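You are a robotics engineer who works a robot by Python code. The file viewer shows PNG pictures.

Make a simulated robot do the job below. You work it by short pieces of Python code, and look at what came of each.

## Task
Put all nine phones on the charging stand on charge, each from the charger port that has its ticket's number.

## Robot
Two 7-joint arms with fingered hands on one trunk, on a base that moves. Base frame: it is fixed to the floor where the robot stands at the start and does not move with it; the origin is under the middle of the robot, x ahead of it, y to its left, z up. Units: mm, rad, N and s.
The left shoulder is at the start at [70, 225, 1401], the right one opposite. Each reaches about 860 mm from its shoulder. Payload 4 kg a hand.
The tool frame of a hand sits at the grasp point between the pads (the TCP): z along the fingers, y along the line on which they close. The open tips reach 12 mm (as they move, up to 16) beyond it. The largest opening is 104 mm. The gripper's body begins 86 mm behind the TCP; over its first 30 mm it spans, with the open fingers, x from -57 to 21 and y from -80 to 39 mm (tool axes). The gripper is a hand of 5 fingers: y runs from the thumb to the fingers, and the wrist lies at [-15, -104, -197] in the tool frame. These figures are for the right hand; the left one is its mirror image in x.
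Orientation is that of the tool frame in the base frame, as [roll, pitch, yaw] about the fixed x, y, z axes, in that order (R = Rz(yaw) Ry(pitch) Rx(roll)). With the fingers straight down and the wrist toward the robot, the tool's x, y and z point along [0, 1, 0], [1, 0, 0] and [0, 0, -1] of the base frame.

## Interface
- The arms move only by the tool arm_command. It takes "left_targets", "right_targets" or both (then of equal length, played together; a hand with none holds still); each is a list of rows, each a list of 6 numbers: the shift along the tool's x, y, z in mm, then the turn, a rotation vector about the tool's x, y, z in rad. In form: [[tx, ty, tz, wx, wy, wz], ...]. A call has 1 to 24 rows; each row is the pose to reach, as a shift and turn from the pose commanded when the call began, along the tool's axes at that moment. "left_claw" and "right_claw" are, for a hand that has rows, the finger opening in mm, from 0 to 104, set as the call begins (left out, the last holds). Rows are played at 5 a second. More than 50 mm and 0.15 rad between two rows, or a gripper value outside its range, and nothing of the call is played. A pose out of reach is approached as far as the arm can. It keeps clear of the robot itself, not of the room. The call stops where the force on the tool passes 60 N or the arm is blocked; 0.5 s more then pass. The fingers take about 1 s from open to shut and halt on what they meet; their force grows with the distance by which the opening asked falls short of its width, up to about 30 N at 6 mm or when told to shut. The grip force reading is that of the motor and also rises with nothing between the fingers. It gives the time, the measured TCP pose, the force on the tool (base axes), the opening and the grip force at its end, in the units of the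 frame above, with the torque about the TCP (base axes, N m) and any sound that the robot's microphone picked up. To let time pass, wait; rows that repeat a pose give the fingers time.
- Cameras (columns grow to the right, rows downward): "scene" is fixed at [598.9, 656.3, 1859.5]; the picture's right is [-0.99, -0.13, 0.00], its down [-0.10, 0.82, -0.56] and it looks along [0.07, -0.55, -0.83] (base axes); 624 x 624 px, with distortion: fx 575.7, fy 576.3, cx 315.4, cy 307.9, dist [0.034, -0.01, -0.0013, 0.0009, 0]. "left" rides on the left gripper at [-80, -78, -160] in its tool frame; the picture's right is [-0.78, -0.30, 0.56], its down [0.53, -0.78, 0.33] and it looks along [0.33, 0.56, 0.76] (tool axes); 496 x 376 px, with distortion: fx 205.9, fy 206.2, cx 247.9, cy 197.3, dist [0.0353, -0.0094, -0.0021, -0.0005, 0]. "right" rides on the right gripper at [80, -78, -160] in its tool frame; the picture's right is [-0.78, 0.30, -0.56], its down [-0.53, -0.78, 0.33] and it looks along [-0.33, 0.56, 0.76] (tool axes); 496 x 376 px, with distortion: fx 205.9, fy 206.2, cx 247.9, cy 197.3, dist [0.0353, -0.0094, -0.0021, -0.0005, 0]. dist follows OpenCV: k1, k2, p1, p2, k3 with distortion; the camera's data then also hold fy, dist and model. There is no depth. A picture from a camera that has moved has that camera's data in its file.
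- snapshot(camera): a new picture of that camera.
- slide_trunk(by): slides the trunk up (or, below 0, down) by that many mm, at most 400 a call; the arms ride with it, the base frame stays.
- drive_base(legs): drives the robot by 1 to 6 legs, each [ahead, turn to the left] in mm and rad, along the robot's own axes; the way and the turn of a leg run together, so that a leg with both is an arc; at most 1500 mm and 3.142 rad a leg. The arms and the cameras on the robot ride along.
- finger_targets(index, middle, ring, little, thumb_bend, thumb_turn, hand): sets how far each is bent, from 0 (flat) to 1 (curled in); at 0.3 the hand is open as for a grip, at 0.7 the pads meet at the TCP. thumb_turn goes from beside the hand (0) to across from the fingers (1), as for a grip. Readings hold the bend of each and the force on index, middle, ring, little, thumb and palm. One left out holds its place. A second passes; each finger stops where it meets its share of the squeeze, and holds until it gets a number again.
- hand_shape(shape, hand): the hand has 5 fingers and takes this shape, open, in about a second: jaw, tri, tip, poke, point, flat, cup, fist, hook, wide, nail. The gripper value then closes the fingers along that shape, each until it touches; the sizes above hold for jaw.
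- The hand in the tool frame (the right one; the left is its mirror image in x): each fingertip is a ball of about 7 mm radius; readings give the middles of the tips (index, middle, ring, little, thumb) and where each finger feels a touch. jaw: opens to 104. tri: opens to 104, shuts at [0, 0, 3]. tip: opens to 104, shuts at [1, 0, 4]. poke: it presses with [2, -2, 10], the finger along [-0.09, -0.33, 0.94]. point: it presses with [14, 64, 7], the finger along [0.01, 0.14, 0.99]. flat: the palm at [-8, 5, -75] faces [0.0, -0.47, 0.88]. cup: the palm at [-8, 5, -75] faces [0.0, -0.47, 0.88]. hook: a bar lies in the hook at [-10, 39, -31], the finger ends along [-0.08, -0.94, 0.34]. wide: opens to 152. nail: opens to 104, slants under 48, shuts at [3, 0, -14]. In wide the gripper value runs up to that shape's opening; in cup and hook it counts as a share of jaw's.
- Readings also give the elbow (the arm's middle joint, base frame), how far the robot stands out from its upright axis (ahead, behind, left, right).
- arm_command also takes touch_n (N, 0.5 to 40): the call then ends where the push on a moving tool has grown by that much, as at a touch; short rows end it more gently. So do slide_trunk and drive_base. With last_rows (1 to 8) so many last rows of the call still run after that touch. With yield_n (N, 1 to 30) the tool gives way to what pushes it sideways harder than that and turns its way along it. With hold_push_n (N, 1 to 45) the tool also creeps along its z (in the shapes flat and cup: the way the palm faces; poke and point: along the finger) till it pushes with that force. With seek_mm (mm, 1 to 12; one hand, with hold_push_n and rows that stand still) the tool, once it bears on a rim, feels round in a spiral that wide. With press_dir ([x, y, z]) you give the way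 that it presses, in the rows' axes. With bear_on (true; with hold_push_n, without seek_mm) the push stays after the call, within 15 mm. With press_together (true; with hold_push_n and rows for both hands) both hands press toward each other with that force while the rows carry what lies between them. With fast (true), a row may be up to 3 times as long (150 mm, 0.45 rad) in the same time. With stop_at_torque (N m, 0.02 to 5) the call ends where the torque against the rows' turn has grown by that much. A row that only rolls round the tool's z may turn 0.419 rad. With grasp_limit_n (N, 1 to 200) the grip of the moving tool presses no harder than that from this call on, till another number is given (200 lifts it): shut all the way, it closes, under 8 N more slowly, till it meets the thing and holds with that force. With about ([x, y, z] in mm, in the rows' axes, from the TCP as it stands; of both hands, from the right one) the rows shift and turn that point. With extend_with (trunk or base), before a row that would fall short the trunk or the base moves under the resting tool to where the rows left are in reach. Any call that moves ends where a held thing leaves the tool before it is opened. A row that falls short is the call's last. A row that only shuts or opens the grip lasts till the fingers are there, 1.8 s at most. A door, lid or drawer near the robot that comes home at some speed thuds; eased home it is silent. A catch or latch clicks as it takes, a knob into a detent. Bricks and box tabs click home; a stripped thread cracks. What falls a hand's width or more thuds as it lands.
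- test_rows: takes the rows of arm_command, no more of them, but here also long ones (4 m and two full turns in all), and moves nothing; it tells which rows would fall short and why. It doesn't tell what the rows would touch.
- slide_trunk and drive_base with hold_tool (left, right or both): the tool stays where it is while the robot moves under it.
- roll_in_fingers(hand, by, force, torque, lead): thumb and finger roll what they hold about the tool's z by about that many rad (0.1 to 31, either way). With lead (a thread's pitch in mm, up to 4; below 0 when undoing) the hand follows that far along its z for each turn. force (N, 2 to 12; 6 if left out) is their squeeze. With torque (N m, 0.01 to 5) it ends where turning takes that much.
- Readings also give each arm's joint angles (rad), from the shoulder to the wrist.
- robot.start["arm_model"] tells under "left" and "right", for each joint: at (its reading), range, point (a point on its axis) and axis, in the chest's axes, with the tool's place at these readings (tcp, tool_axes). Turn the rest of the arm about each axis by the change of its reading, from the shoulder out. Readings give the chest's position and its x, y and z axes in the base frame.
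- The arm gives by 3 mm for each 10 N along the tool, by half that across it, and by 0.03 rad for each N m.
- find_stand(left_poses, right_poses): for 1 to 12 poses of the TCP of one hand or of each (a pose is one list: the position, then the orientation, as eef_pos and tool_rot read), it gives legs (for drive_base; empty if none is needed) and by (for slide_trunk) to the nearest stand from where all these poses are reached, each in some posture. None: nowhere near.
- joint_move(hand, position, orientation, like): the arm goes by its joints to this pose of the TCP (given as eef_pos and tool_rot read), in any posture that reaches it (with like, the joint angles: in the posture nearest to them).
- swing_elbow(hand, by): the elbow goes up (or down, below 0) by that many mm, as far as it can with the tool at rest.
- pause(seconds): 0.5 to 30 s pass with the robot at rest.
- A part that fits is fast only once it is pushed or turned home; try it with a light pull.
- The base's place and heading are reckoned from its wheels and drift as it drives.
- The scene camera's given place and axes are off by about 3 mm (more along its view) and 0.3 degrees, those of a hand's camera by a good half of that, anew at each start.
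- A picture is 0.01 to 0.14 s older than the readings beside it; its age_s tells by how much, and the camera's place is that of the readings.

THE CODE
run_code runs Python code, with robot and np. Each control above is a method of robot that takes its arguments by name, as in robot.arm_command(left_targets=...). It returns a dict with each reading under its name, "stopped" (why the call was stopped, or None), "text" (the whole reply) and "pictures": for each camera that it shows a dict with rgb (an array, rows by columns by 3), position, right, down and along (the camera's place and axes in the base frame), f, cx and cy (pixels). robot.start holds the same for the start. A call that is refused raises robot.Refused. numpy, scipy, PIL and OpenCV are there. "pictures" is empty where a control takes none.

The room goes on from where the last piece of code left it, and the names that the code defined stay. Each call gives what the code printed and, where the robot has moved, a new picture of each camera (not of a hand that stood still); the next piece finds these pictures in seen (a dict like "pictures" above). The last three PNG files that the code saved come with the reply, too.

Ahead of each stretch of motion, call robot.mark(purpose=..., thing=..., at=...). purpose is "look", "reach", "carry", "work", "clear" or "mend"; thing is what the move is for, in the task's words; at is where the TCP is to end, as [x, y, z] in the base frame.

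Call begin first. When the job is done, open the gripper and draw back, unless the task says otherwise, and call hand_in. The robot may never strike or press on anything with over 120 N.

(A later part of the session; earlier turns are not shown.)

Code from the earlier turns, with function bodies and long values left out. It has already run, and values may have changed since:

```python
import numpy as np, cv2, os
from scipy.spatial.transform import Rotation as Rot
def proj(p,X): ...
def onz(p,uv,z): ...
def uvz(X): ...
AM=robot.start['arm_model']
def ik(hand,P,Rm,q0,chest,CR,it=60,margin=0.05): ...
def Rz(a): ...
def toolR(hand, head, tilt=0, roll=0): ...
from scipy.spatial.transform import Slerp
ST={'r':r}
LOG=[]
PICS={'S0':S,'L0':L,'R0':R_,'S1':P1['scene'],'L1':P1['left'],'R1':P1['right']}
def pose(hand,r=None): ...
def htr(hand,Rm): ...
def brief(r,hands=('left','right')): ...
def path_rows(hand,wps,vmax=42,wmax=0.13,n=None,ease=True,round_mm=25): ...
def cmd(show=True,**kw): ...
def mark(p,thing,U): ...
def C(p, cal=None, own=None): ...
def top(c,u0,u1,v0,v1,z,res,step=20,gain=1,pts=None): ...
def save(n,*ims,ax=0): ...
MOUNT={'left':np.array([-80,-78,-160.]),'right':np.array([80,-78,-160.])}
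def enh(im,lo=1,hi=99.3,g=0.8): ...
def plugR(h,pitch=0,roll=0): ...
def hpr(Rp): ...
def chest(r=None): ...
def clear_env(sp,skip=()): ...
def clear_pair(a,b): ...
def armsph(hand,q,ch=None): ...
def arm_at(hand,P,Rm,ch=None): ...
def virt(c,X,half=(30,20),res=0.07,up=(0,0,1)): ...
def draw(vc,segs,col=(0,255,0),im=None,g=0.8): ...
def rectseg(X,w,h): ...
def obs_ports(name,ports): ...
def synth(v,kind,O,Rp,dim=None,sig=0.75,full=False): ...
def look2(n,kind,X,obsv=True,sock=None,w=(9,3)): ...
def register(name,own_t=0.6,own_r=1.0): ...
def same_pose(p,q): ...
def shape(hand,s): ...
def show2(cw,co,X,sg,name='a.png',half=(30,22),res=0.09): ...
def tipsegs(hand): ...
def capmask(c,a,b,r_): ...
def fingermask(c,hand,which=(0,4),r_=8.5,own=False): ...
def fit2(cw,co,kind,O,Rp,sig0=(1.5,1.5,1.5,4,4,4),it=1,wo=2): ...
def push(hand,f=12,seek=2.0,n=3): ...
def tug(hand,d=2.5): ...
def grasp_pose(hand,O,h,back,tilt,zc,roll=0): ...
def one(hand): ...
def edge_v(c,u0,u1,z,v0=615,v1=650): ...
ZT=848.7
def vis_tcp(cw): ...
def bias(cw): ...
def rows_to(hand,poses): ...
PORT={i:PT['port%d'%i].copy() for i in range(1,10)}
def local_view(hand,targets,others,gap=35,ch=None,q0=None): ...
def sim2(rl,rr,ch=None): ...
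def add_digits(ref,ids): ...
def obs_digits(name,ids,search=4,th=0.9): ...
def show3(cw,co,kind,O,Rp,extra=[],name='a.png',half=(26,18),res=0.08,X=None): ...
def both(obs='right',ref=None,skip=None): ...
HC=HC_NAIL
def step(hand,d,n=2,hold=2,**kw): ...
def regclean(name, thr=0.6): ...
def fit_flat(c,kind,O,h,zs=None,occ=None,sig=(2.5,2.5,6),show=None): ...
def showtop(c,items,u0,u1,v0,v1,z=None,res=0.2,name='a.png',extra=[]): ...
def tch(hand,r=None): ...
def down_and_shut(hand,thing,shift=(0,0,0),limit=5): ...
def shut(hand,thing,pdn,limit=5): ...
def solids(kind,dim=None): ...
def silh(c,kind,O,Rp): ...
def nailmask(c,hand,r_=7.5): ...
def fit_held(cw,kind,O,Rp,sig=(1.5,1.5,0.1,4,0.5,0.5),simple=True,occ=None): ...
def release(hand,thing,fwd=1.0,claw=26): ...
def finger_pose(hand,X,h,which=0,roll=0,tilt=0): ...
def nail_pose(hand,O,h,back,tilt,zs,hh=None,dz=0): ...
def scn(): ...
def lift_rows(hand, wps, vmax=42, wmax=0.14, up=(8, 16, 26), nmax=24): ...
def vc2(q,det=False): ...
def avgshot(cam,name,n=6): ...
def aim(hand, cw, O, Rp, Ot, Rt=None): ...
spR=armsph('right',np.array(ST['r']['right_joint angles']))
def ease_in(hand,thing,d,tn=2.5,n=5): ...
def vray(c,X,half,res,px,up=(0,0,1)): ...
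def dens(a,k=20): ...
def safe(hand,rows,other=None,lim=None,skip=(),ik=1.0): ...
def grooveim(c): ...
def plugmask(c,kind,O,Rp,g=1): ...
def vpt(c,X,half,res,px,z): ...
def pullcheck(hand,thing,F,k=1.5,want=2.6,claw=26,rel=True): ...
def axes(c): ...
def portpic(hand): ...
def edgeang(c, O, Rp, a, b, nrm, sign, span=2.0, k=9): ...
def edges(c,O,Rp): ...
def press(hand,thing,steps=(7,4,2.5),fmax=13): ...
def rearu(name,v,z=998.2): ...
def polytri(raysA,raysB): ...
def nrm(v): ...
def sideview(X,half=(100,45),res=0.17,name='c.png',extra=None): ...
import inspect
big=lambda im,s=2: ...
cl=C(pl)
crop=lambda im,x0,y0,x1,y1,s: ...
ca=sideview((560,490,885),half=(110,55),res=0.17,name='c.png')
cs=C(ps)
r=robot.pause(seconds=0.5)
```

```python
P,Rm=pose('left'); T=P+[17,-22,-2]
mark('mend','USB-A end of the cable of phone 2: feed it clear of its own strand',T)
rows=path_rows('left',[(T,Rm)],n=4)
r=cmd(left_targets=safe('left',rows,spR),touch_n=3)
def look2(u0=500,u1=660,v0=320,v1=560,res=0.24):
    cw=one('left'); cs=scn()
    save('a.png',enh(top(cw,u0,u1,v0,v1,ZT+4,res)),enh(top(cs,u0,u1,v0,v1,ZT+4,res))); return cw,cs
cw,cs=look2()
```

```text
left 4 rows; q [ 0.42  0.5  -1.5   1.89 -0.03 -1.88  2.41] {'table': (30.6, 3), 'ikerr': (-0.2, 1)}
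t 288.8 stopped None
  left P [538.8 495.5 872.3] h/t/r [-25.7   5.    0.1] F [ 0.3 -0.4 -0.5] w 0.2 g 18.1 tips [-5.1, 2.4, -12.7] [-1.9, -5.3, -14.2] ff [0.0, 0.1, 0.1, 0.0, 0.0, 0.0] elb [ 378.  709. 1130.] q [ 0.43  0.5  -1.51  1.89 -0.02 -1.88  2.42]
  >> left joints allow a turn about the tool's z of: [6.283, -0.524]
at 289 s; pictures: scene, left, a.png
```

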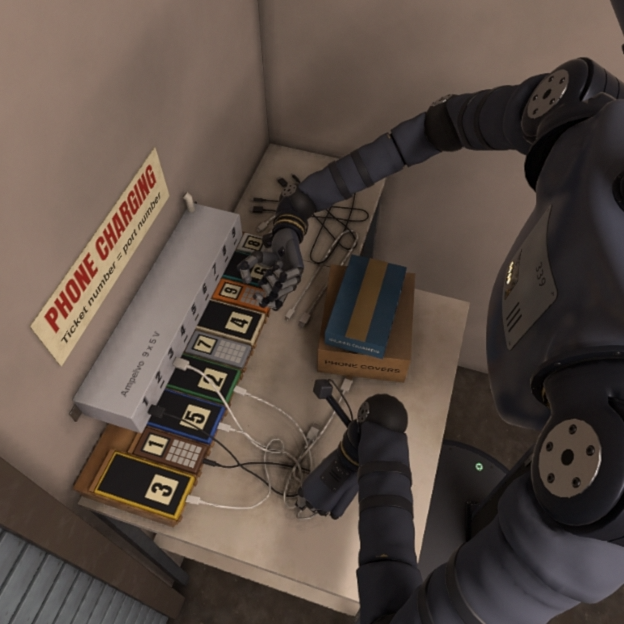

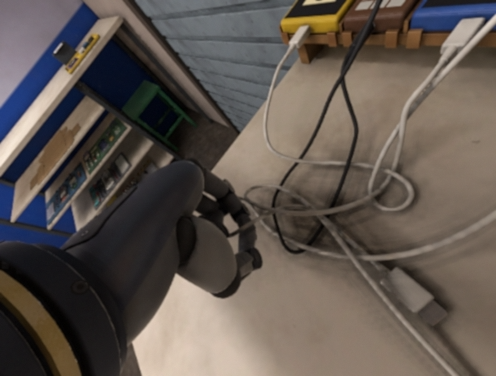

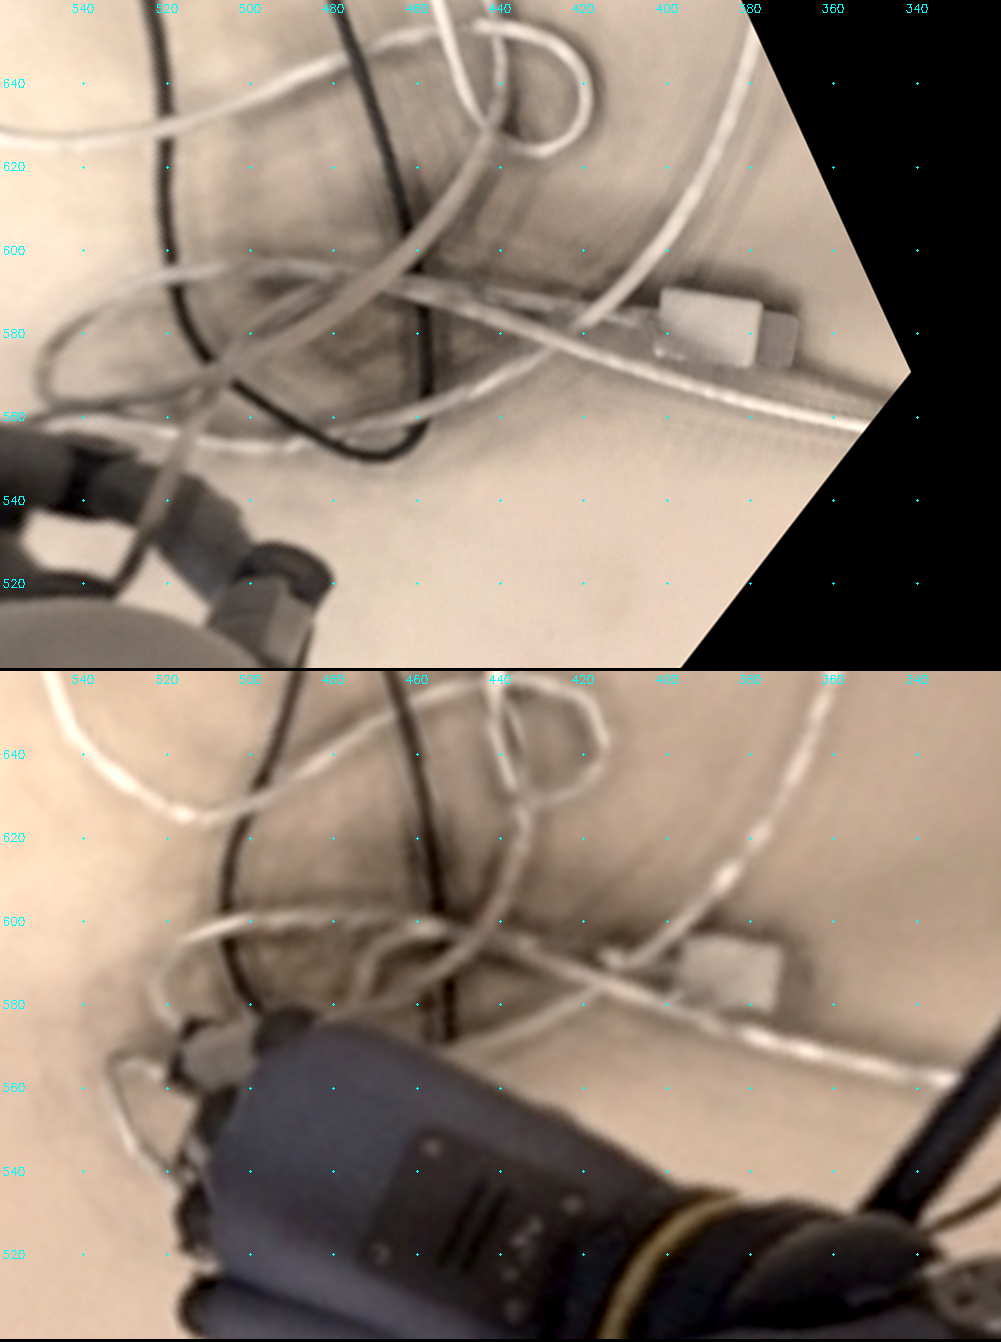

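```python
P,Rm=pose('left'); T=np.array([514,476,873.])
mark('mend','USB-A end of the cable of phone 2: feed it clear of the other cord',T)
rows=path_rows('left',[(T,Rm)],n=4)
r=cmd(left_targets=safe('left',rows,spR),touch_n=3)
cw,cs=look2()
```

```text
left 4 rows; q [ 0.39  0.45 -1.55  1.9  -0.06 -1.93  2.46] {'table': (28.9, 0), 'ikerr': (-0.2, 1)}
t 290.5 stopped None
  left P [514.4 476.  872.7] h/t/r [-25.7   5.1   0.1] F [-1.2 -0.   0. ] w 0.2 g 18.1 tips [-5.1, 2.4, -12.7] [-1.9, -5.3, -14.2] ff [0.1, 0.0, 0.0, 0.0, 0.0, 0.0] elb [ 372.  696. 1115.] q [ 0.39  0.46 -1.54  1.91 -0.07 -1.93  2.45]
  >> left joints allow a turn about the tool's z of: [6.283, -0.175]
at 291 s; pictures: scene, left, a.png
```

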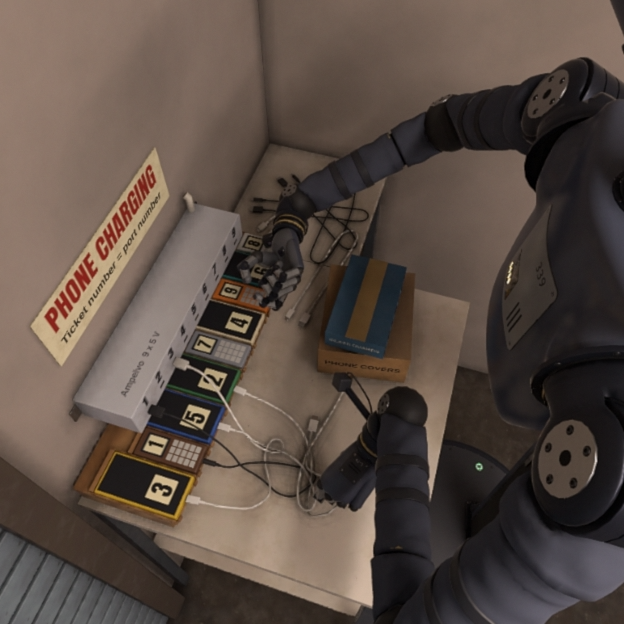

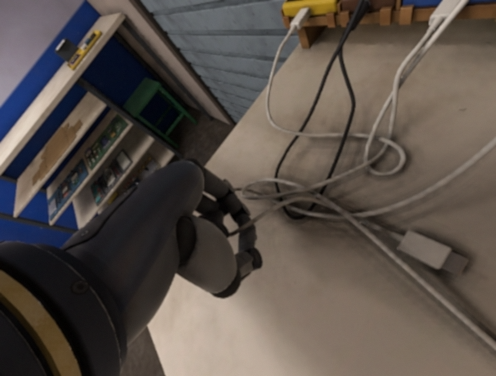

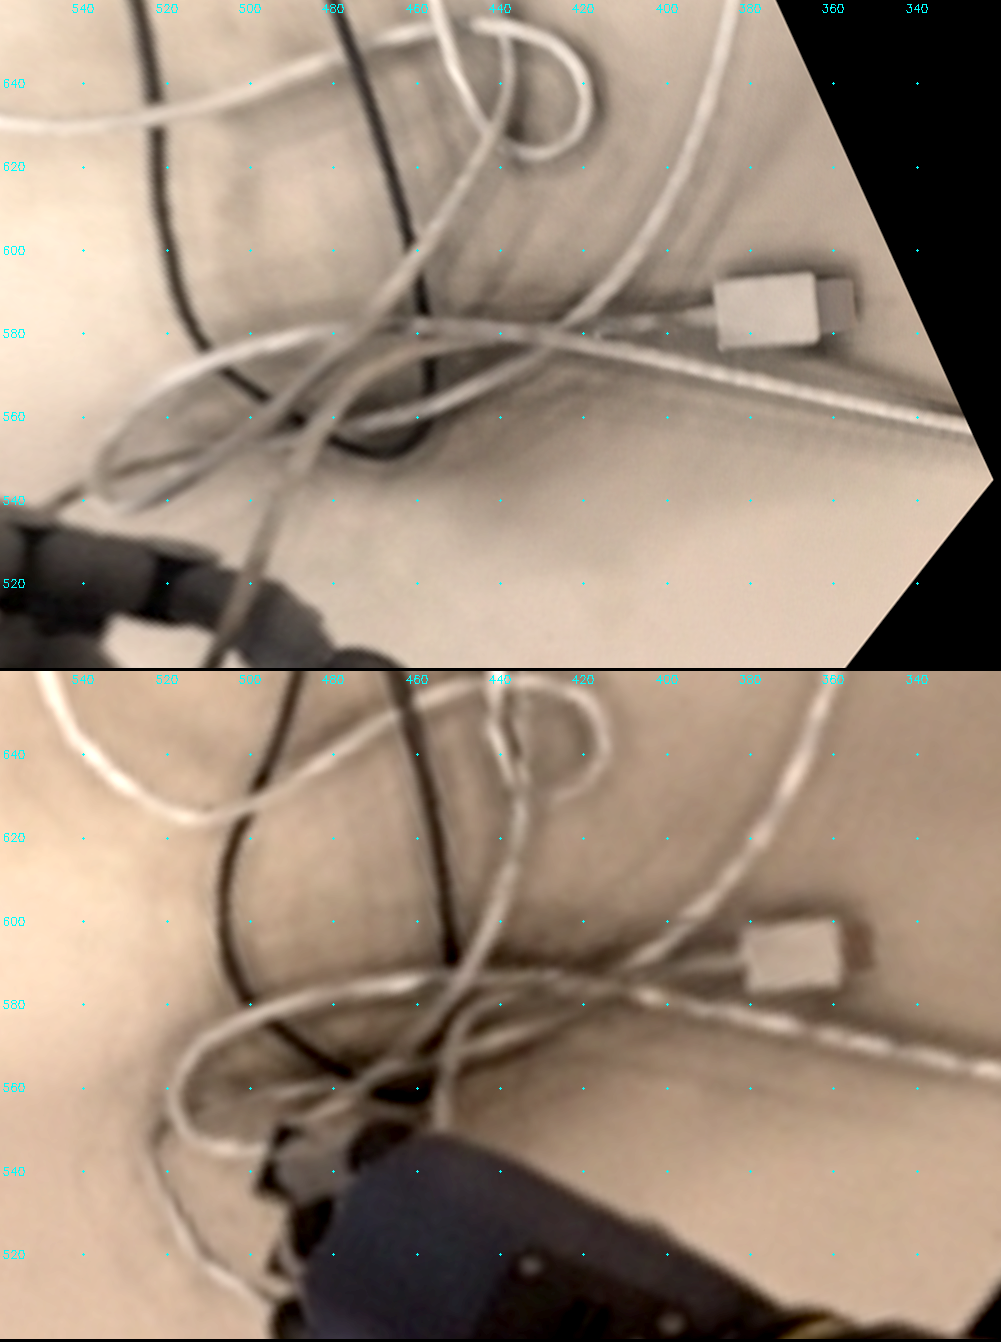

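```python
mark('clear','cable of phone 2',pose('left')[0])
r=robot.finger_targets(index=0.4,middle=0.4,thumb_bend=0.3,hand='left'); ST['r']=r; brief(r,['left']); print(r['left_bend'],r['left_fingertips'])
cw,cs=look2(460,660,320,580,0.26)
ca=sideview((540,490,885),half=(110,55),res=0.17,name='c.png')
```

```text
t 291.9 stopped None
  left P [514.4 476.4 872.6] h/t/r [-25.7   4.9   0. ] F [ 0.3 -0.6 -1.3] w 50.5 g 0.1 tips [-5.8, 27.0, -1.6] [14.6, -36.1, 2.1] ff [0.0, 0.1, 0.0, 0.1, 0.0, 0.0] elb [ 372.  696. 1115.] q [ 0.39  0.46 -1.54  1.91 -0.07 -1.93  2.45]
[0.58, 0.89, 1.0, 1.0, 0.48, 1.0] [[-5.8, 27.0, -1.6], [9.8, 0.7, -41.1], [25.2, -4.9, -65.9], [36.8, -6.4, -69.7], [14.6, -36.1, 2.1]]
at 293 s; pictures: scene, left, a.png, c.png
```

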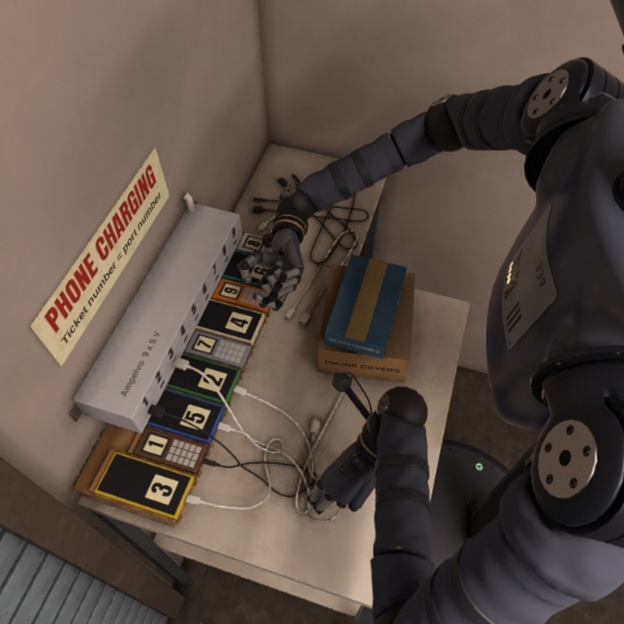

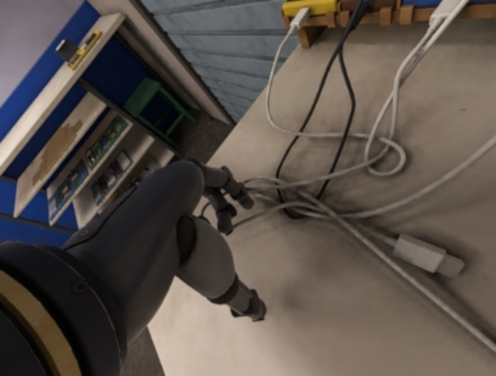

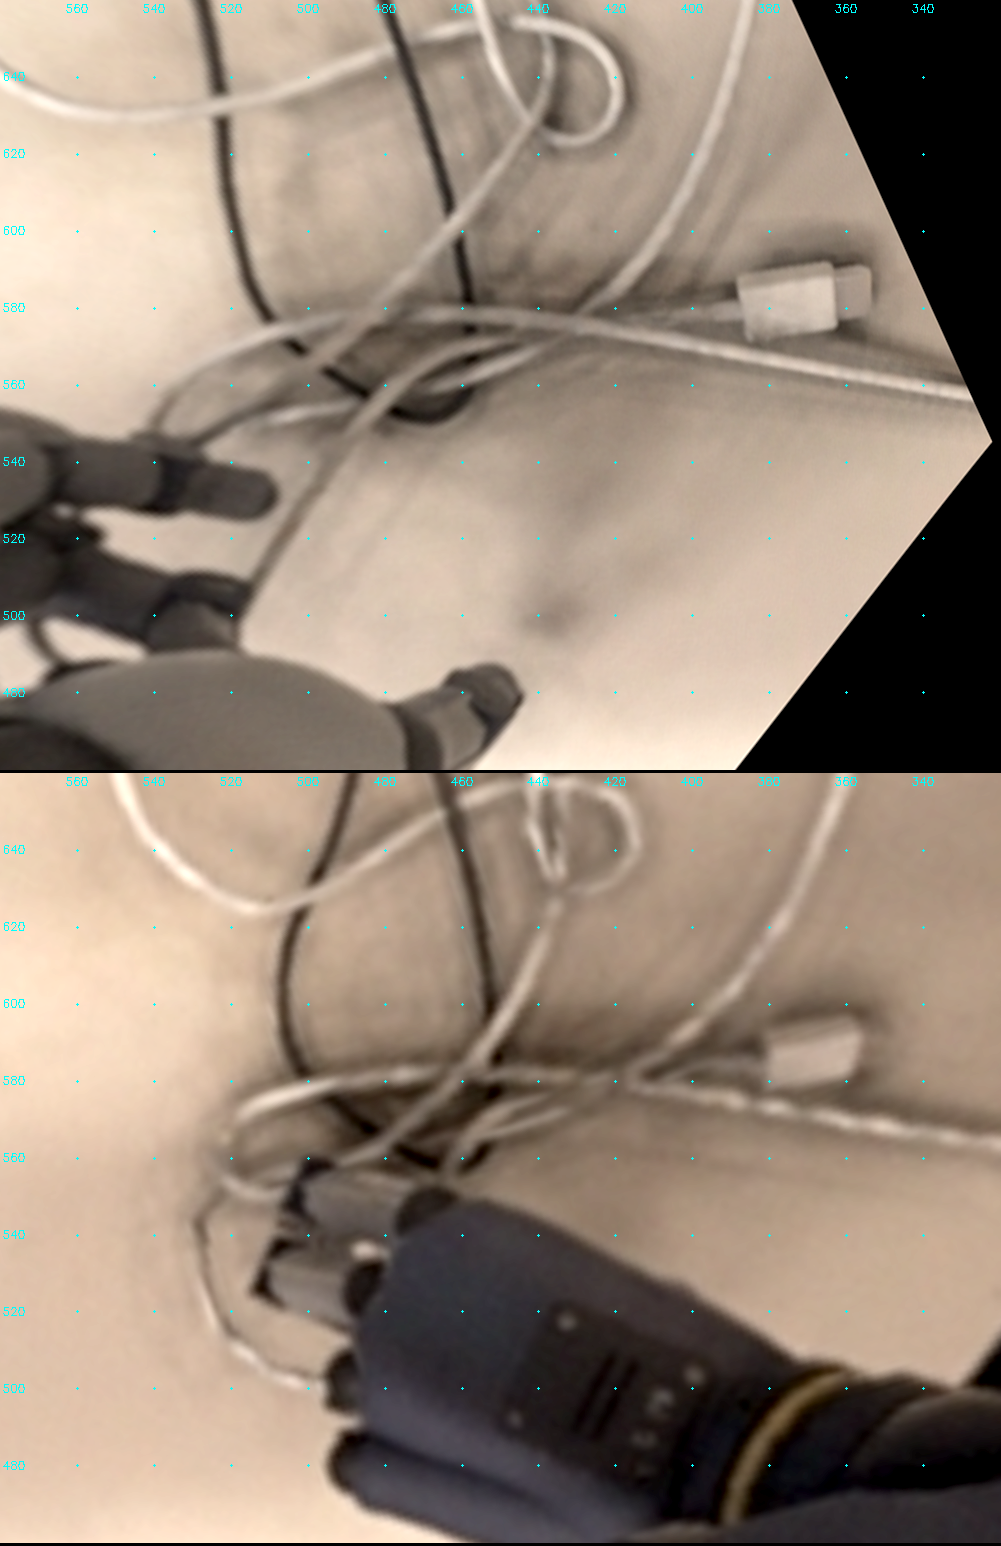

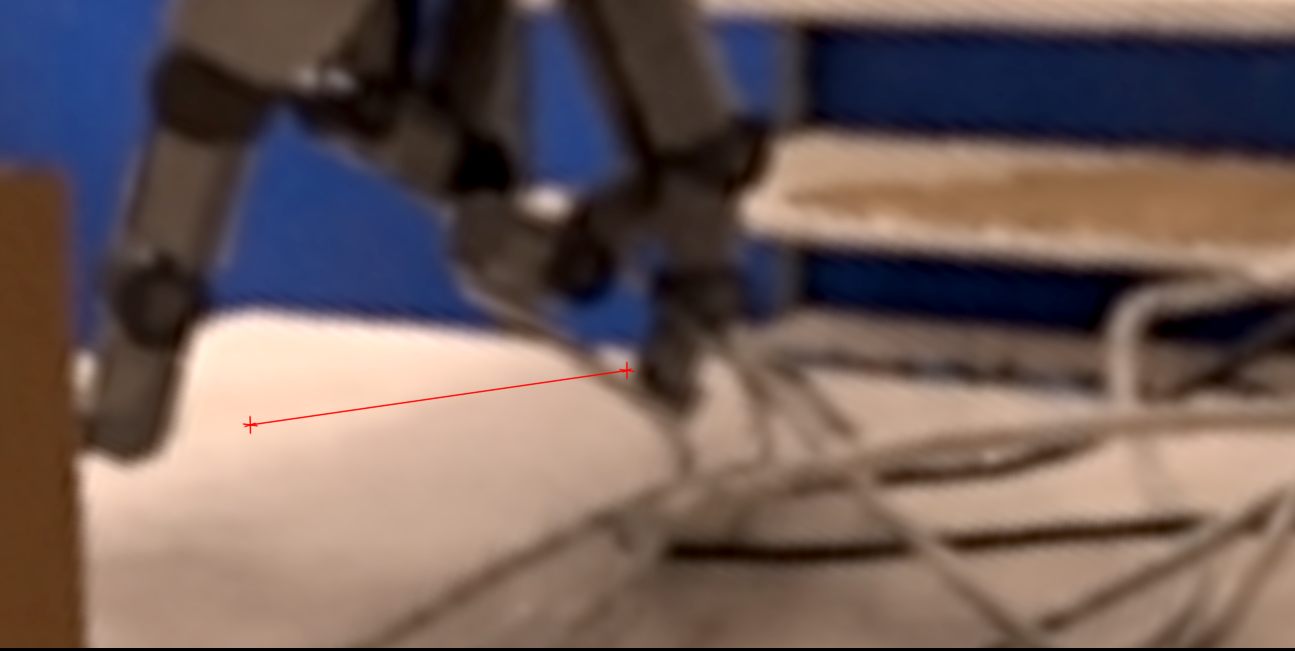

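```python
r=robot.finger_targets(index=0.4,middle=0.3,ring=0.6,hand='left'); ST['r']=r; print(r['left_bend'],r['left_fingertips'])
r=robot.pause(seconds=0.6); ST['r']=r; print(r['left_bend'],r['left_fingertips'],r['left_finger forces'])
cw,cs=look2(460,660,320,580,0.26)
ca=sideview((540,490,885),half=(110,55),res=0.17,name='c.png')
```

```text
[0.41, 0.56, 0.9, 1.0, 0.35, 1.0] [[-5.6, 44.8, 3.2], [11.4, 32.9, -9.2], [25.9, -4.9, -48.6], [36.8, -6.4, -69.7], [18.7, -56.2, -0.6]]
[0.4, 0.47, 0.81, 1.0, 0.35, 1.0] [[-6.6, 46.0, 2.9], [11.1, 40.1, -3.5], [26.8, 2.2, -33.8], [35.8, -5.7, -70.5], [18.7, -56.2, -0.6]] [0.0, 0.0, 0.1, 0.0, 0.0, 0.1]
at 298 s; pictures: scene, left, a.png, c.png
```

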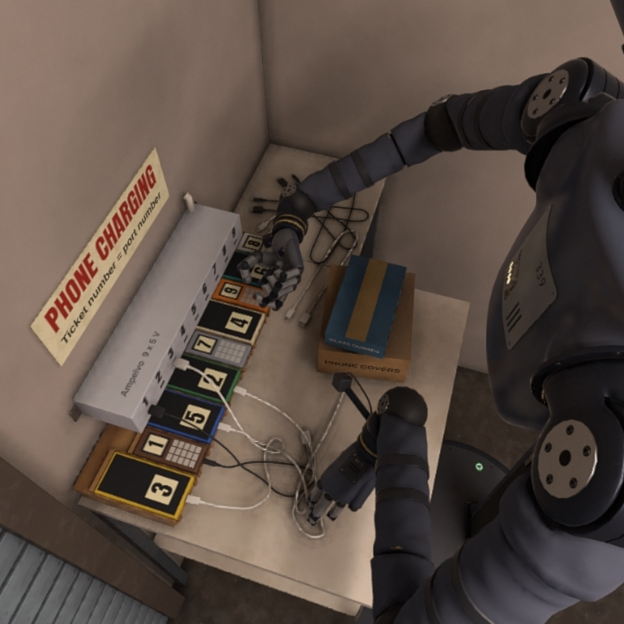

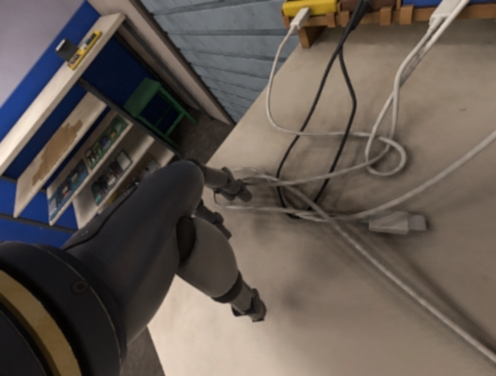

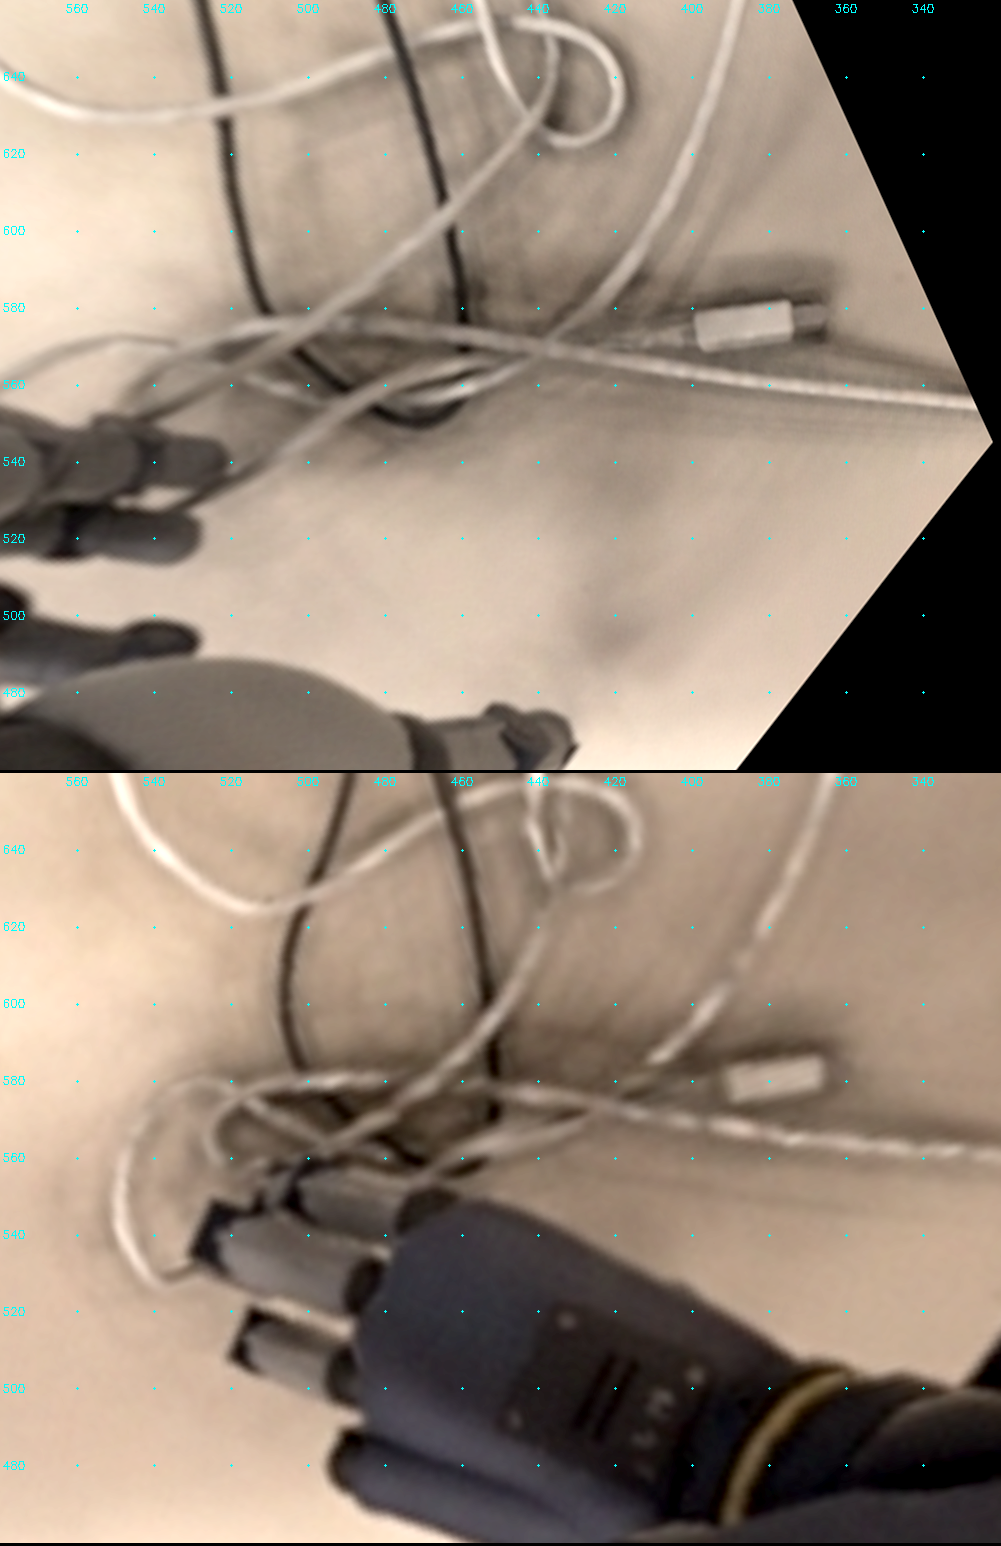

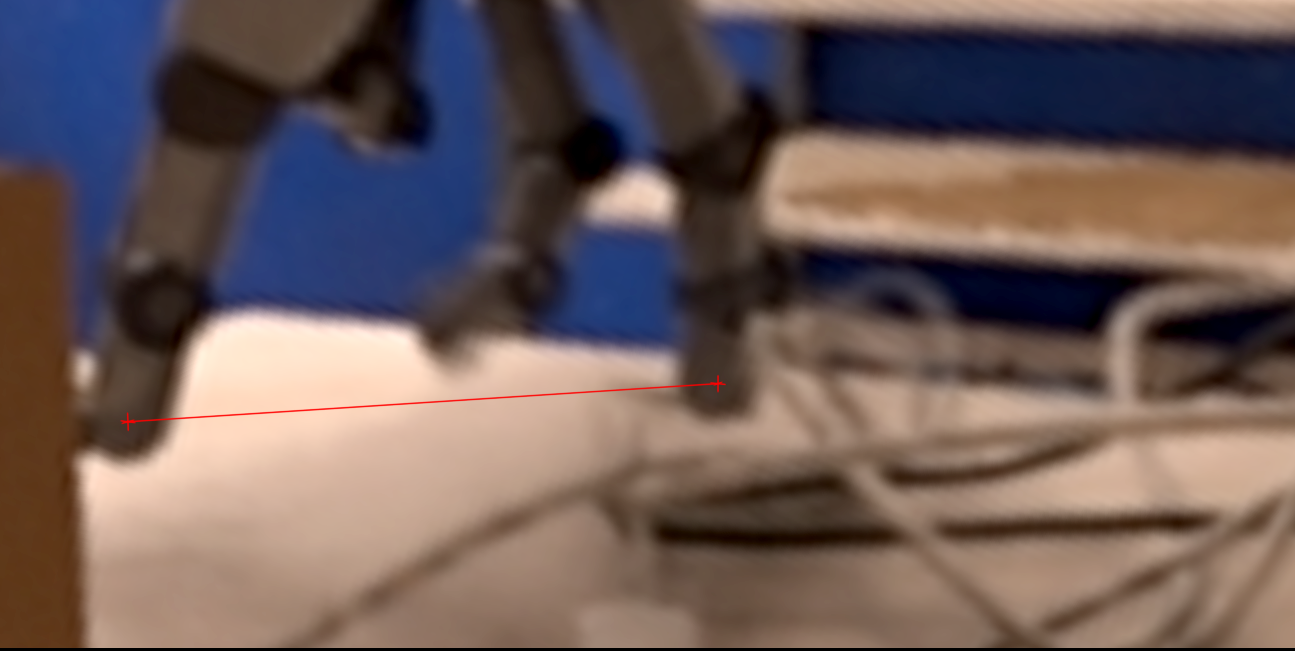

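```python
r=robot.pause(seconds=0.6); ST['r']=r; print(r['left_bend'],r['left_fingertips'],r['left_finger forces'])
cw,cs=look2(460,660,320,600,0.26)
ca=sideview((560,490,875),half=(110,55),res=0.17,name='c.png')
```

```text
[0.39, 0.3, 0.6, 1.0, 0.34, 1.0] [[-6.1, 46.1, 4.0], [11.0, 58.8, 4.1], [27.3, 20.3, -0.1], [35.8, -5.7, -70.5], [18.7, -56.2, -0.6]] [0.1, 0.0, 0.1, 0.1, 0.0, 0.0]
at 301 s; pictures: scene, a.png, c.png
```

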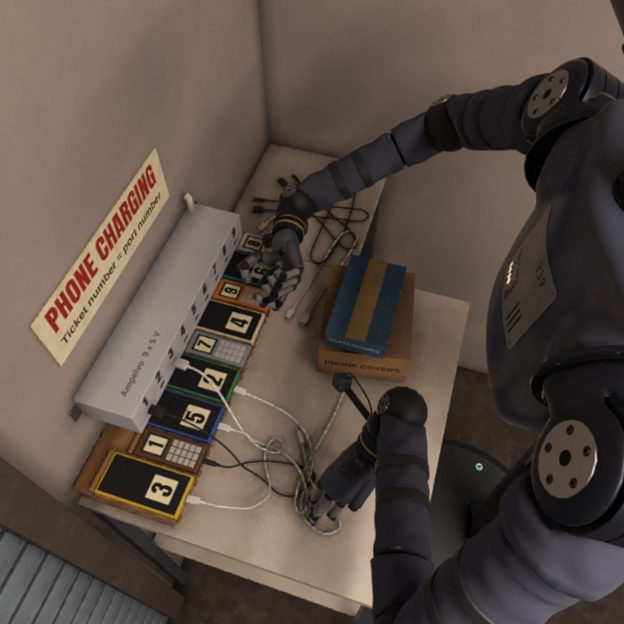

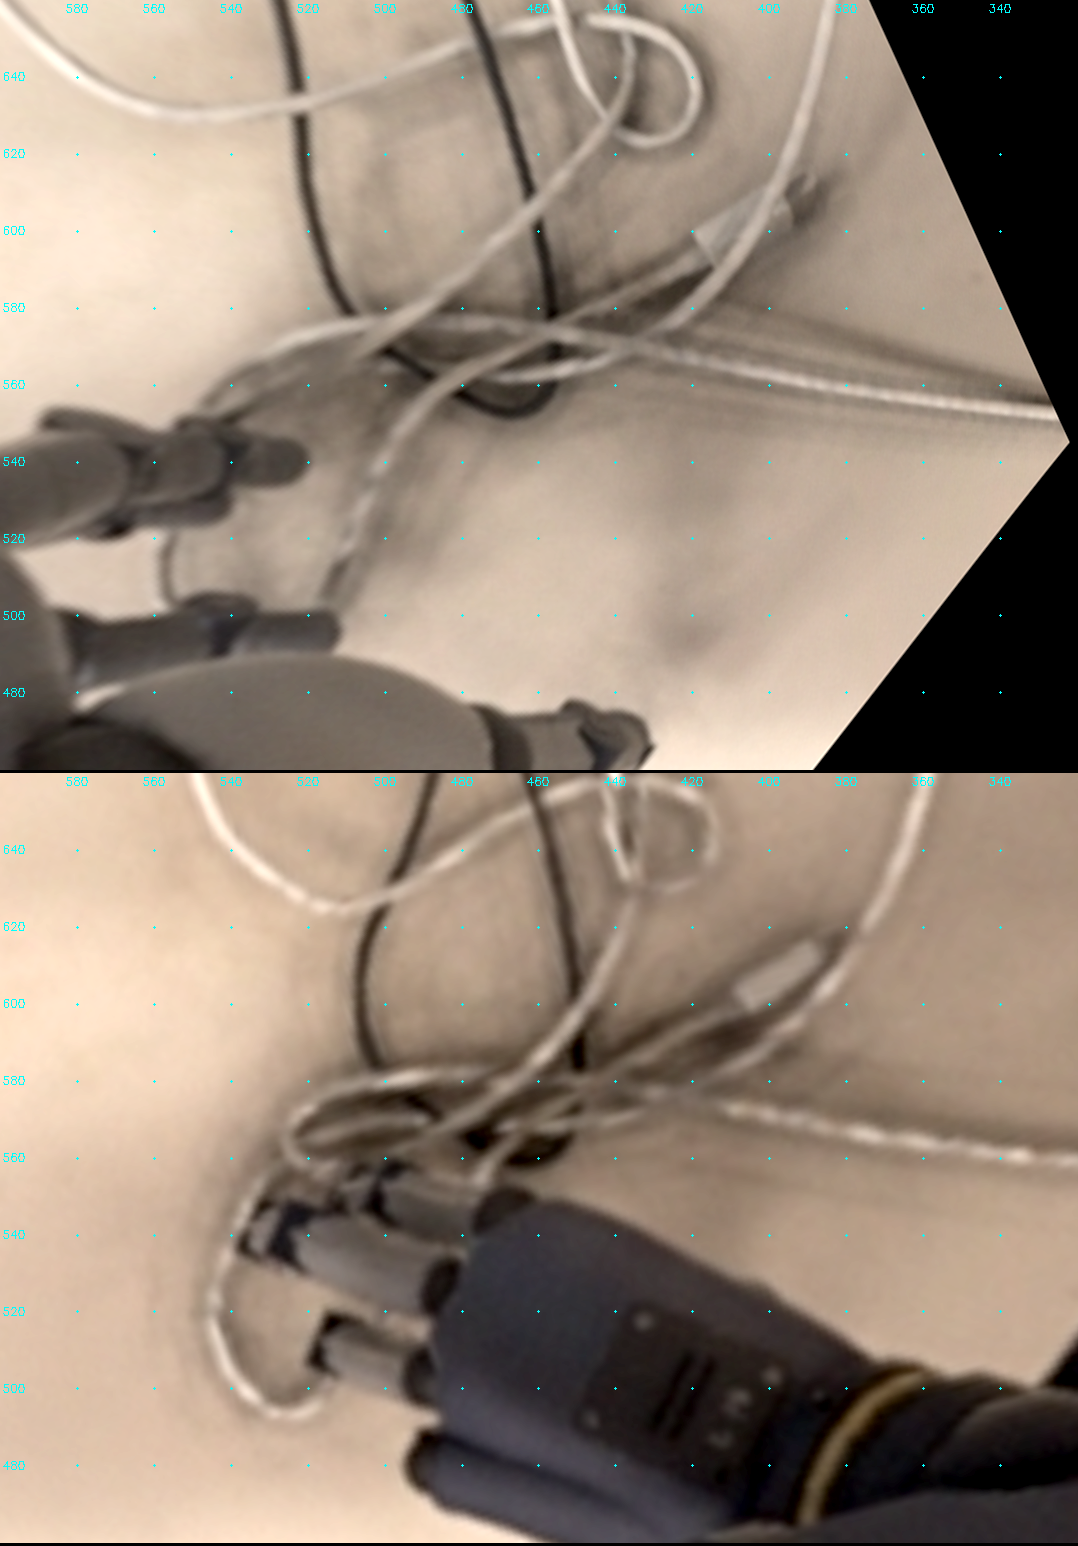

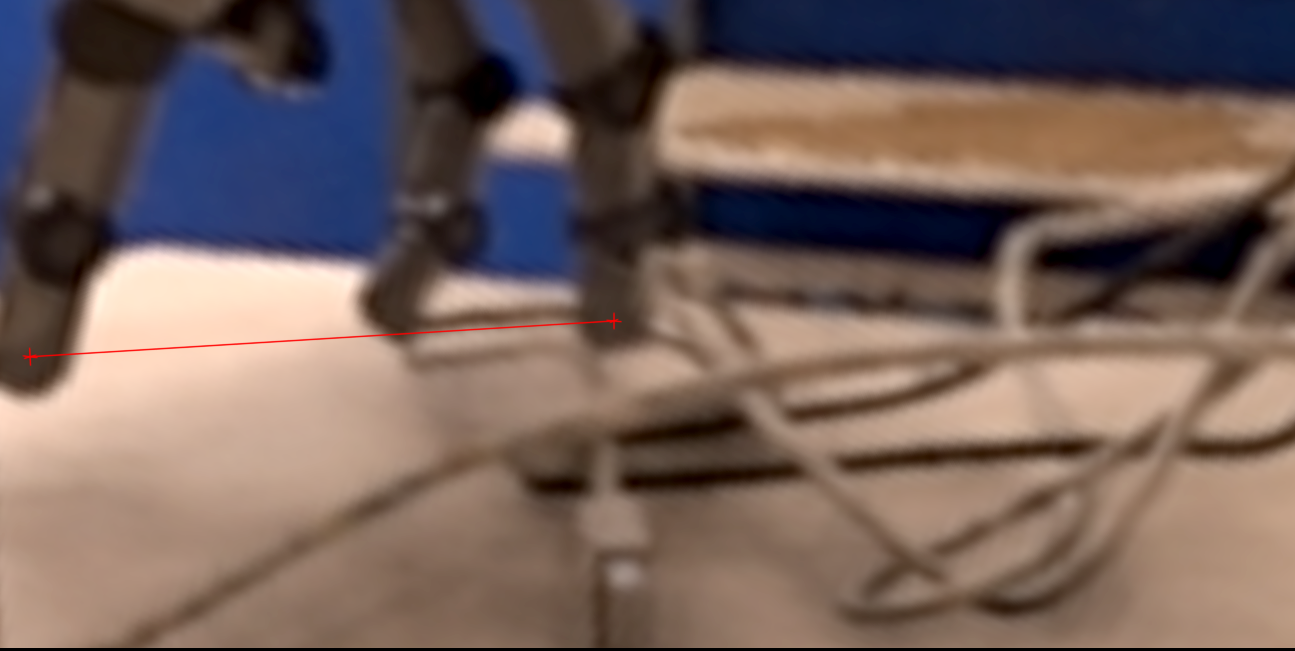

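```python
print(HC)
G=np.array([603,405,ZT+8]); Rg=toolR('left',-57,30); Pg=G-Rg@np.array([-1,0,4.])
q,e,sp=arm_at('left',Pg,Rg); print(q.round(2),e,{k:round(v,1) for k,v in clear_env(sp).items() if v<60},clear_pair(sp,spR))
Ri=toolR('left',0,30,-90); Pi=np.array(PORT[2])+[-15,0,0]-Ri@np.array([-1,0,4.])
q0=q
for s in np.linspace(0,1,7):
    Rm=Slerp([0,1],Rot.from_matrix([Rg,Ri]))(s).as_matrix(); P=Pg+(Pi-Pg)*s+[0,0,60*np.sin(np.pi*s)]
    q0,e=ik('left',P,Rm,q0,*chest(),margin=0.0); sp=armsph('left',q0)
    print(round(s,2),P.round(0),q0.round(2),round(e,1),{k:round(v,1) for k,v in clear_env(sp).items() if v<40},round(clear_pair(sp,spR)))
print(AM['left']['range']); print(PORT[2], Pi+Ri@MOUNT['left'])
```

```text
[((-15, -104, -197), (-15, -104, -197), 50), ((-15, -104, -197), (-15, -50, -125), 42), ((0, -35, -110), (8, 22, -68), 20), ((-35, -35, -110), (-42, 22, -72), 18), ((-18, -35, -110), (-18, 22, -70), 20), ((10, 25, -65), (5, 42, -35), 12), ((5, 42, -35), (2, 14, -14), 9), ((-10, 25, -65), (-10, 20, -28), 11), ((-27, 25, -65), (-27, 18, -33), 11), ((-44, 25, -70), (-42, 14, -42), 10), ((3, -35, -95), (2, -45, -45), 19), ((2, -45, -45), (1, -40, -20), 12), ((1, -40, -20), (1, -15, -15), 9), ((83, -84, -168), (83, -84, -168), 25), ((83, -84, -168), (15, -85, -172), 11)]
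[ 0.53  0.54 -1.71  1.79 -0.38 -1.2   2.47] 0.29344422014105837 {'table': np.float64(15.2)} 178.66134059267475
0.0 [601. 407. 860.] [ 0.53  0.54 -1.71  1.79 -0.38 -1.2   2.47] 0.3 {'table': np.float64(15.2)} 179
0.17 [636. 413. 912.] [ 0.61  0.63 -1.58  1.91 -0.08 -1.1   2.51] 0.0 {} 173
0.33 [671. 418. 956.] [ 0.69  0.7  -1.46  1.94  0.25 -0.98  2.55] 0.2 {} 149
0.5 [705. 424. 987.] [ 0.75  0.73 -1.38  1.88  0.57 -0.84  2.57] 0.2 {} 147
0.67 [ 740.  429. 1001.] [ 0.78  0.73 -1.33  1.75  0.9  -0.69  2.54] 0.0 {} 158
0.83 [ 774.  434. 1002.] [ 0.8   0.69 -1.31  1.57  1.29 -0.56  2.4 ] 0.0 {} 175
1.0 [809. 440. 994.] [ 0.76  0.61 -1.24  1.35  1.74 -0.53  2.15] 0.0 {'stand': np.float64(26.7), 'charger': np.float64(14.3)} 196
[[-1.15192, 2.96706], [-0.40143, 2.56563], [-2.56563, 2.56563], [0.03491, 2.51327], [-2.86234, 2.86234], [-2.00713, 2.00713], [-3.00197, 3.00197]]
[826.83 436.7  994.2 ] [ 798.25  618.22 1072.2 ]
at 301 s; pictures: none, as the robot has not moved
```

```python
P,Rm=pose('left')
T1=np.array([530,470,925.])
mark('clear','cable of phone 2',T1)
r=cmd(left_targets=safe('left',path_rows('left',[(P+[0,0,28],Rm),(T1,toolR('left',-35,12))]),spR))
cs=scn(); save('a.png',enh(top(cs,460,660,320,600,ZT+4,0.26)))
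```

```text
left 4 rows; q [ 0.46  0.55 -1.59  2.11 -0.14 -1.9   2.39] {'ikerr': (-0.2, 3)}
t 302.4 stopped None
  left P [529.9 470.9 925.2] h/t/r [-34.9  11.9  -0.3] F [ 0.1  0.  -0.3] w 90.5 g 0.1 tips [-6.1, 46.1, 4.0] [18.7, -56.2, -0.6] ff [0.0, 0.0, 0.0, 0.0, 0.1, 0.1] elb [ 379.  726. 1136.] q [ 0.46  0.55 -1.59  2.11 -0.14 -1.9   2.39]
  >> left joints allow a turn about the tool's z of: [6.283, -0.873]
at 302 s; pictures: scene, left, a.png
```

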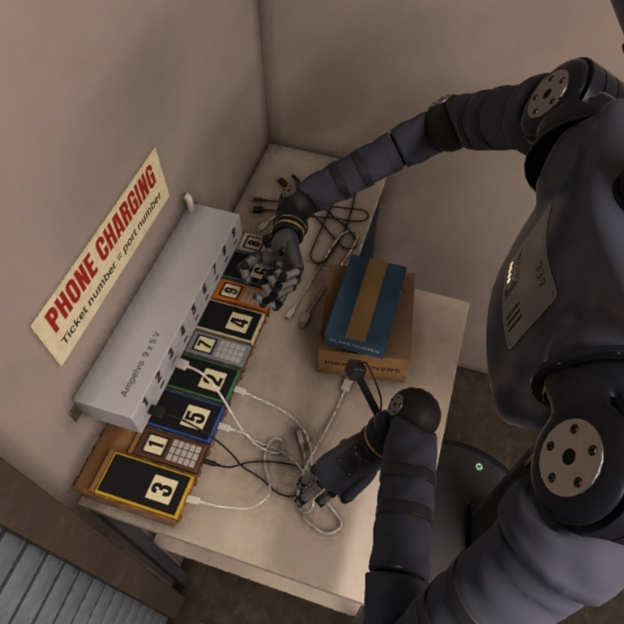

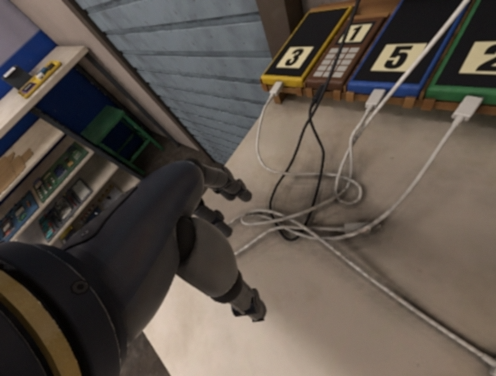

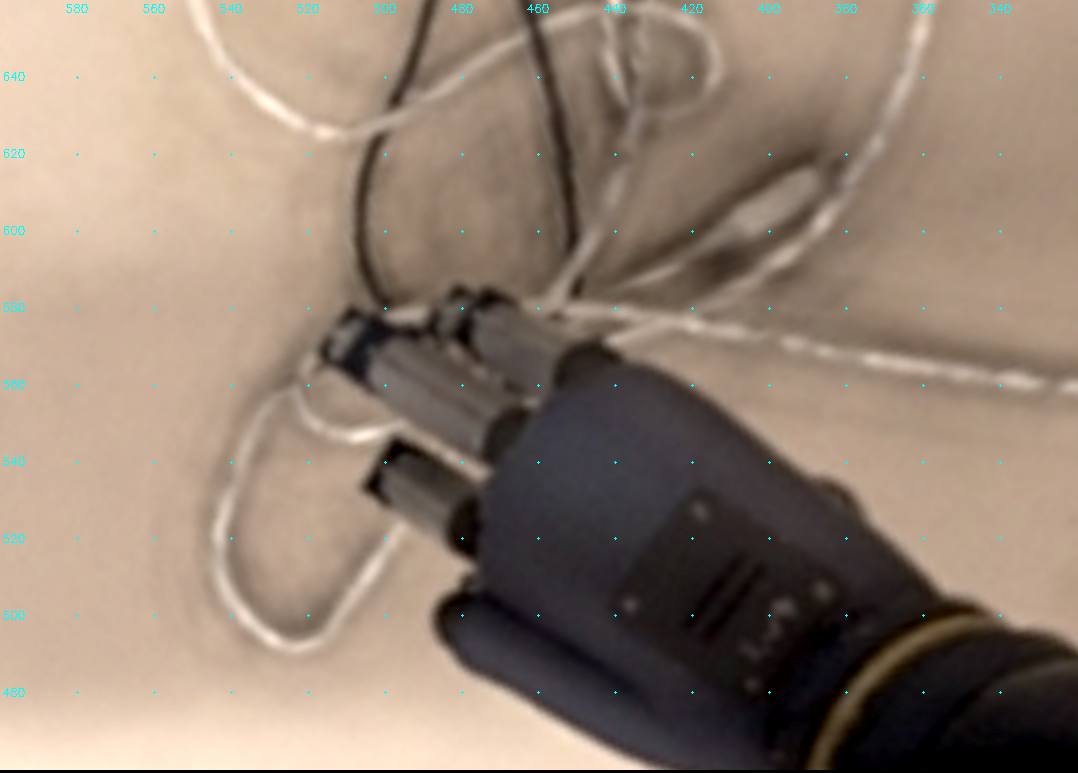

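```python
hp=-58
G=np.array([603,405,ZT+8]); Rg=toolR('left',hp,30); Pg=G-Rg@np.array([-1,0,4.])
T=Pg+Rz(hp)@np.array([-6,10,0])+[0,0,42]
mark('reach','USB-A end of the cable of phone 2',Pg)
shape('left','tip')
r=cmd(left_targets=safe('left',path_rows('left',[(T,Rg)]),spR),left_claw=16.)
print(r['left_fingertips'],r['left_bend'])
```

```text
t 303.3 stopped None
  left P [529.8 471.2 925.1] h/t/r [-34.8  11.9  -0.4] F [ 0.2  0.5 -0.3] w 92.0 g 0.0 tips [-0.3, 57.2, 3.0] [1.0, -58.9, 1.3] ff [0.0, 0.1, 0.1, 0.1, 0.0, 0.1] elb [ 379.  726. 1136.] q [ 0.46  0.55 -1.59  2.11 -0.14 -1.9   2.39]
left 6 rows; q [ 0.57  0.62 -1.68  1.93 -0.32 -1.24  2.39] {'ikerr': (-0.0, 5)}
t 305.2 stopped None
  left P [607.3 416.7 903.2] h/t/r [-58.2  29.8   0.2] F [ 0.  -1.3 -0.1] w 17.9 g 0.0 tips [-1.2, 9.1, 2.5] [-0.4, -14.5, 2.3] ff [0.1, 0.0, 0.1, 0.1, 0.0, 0.0] elb [ 400.  746. 1165.] q [ 0.58  0.61 -1.69  1.94 -0.32 -1.25  2.39]
  >> left joints allow a turn about the tool's z of: [2.618, -2.094]
[[-1.2, 9.1, 2.5], [9.3, -3.6, -48.4], [24.7, -6.5, -56.6], [35.9, -8.2, -63.0], [-0.4, -14.5, 2.3]] [0.7, 0.94, 0.95, 0.97, 0.63, 1.0]
at 305 s; pictures: scene, left
```

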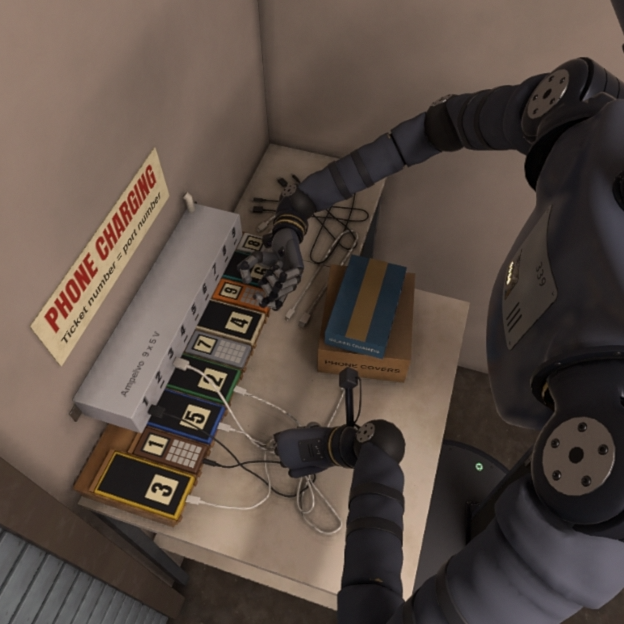

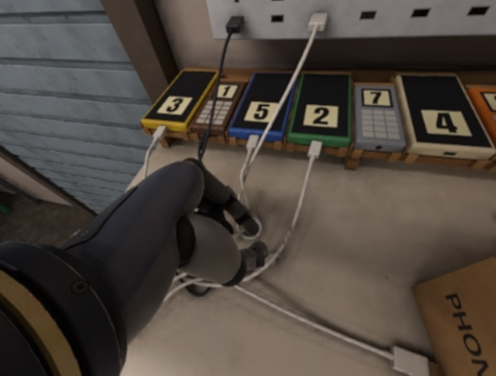

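```python
r=robot.pause(seconds=0.5); ST['r']=r; print(r['left_width'],r['left_fingertips'])
cw=one('left'); print('bias',bias(cw).round(1))
names=[n for n in PICS if n[0]=='L'][-4:]; print(names,[n for n in PICS if n[0]=='S'][-3:])
cprev=C(PICS[names[-2]])
p=avgshot('right','Ravg3',5); p['own']=PICS['R50']['own']; ca=C(p)
O=np.array([611.5,392.5,ZT+7.75]); Rp=plugR(-58,0,-90)
X=O-Rp[:,0]*6
vs=[virt(cprev,X,(30,24),0.1,up=(0,1,0)),virt(cs,X,(30,24),0.1,up=(1,0,0)),virt(ca,X+[0,0,8],(30,24),0.1)]
save('a.png',np.concatenate([draw(v,[]) for v in vs],1),np.concatenate([draw(v,silh(c,'A',O,Rp)) for v,c in zip(vs,(cprev,cs,ca))],1))
v=virt(ca,np.array([605,410,880.]),(60,40),0.12); save('b.png',draw(v,tipsegs('left'),(255,0,0),draw(v,silh(ca,'A',O,Rp))))
```

```text
16.7 [[-0.6, 15.6, 3.8], [8.2, -4.1, -46.6], [25.1, -6.7, -54.2], [36.4, -7.5, -61.5], [-0.4, -15.8, 2.9]]
L132 own [-0.86  0.68  0.46 -0.78 -0.07  0.74] rms px 0.19
bias [ 0.8 -1.6  0.8]
['L125', 'L127', 'L129', 'L132'] ['S128', 'S130', 'S131']
at 306 s; pictures: scene, a.png, b.png
```

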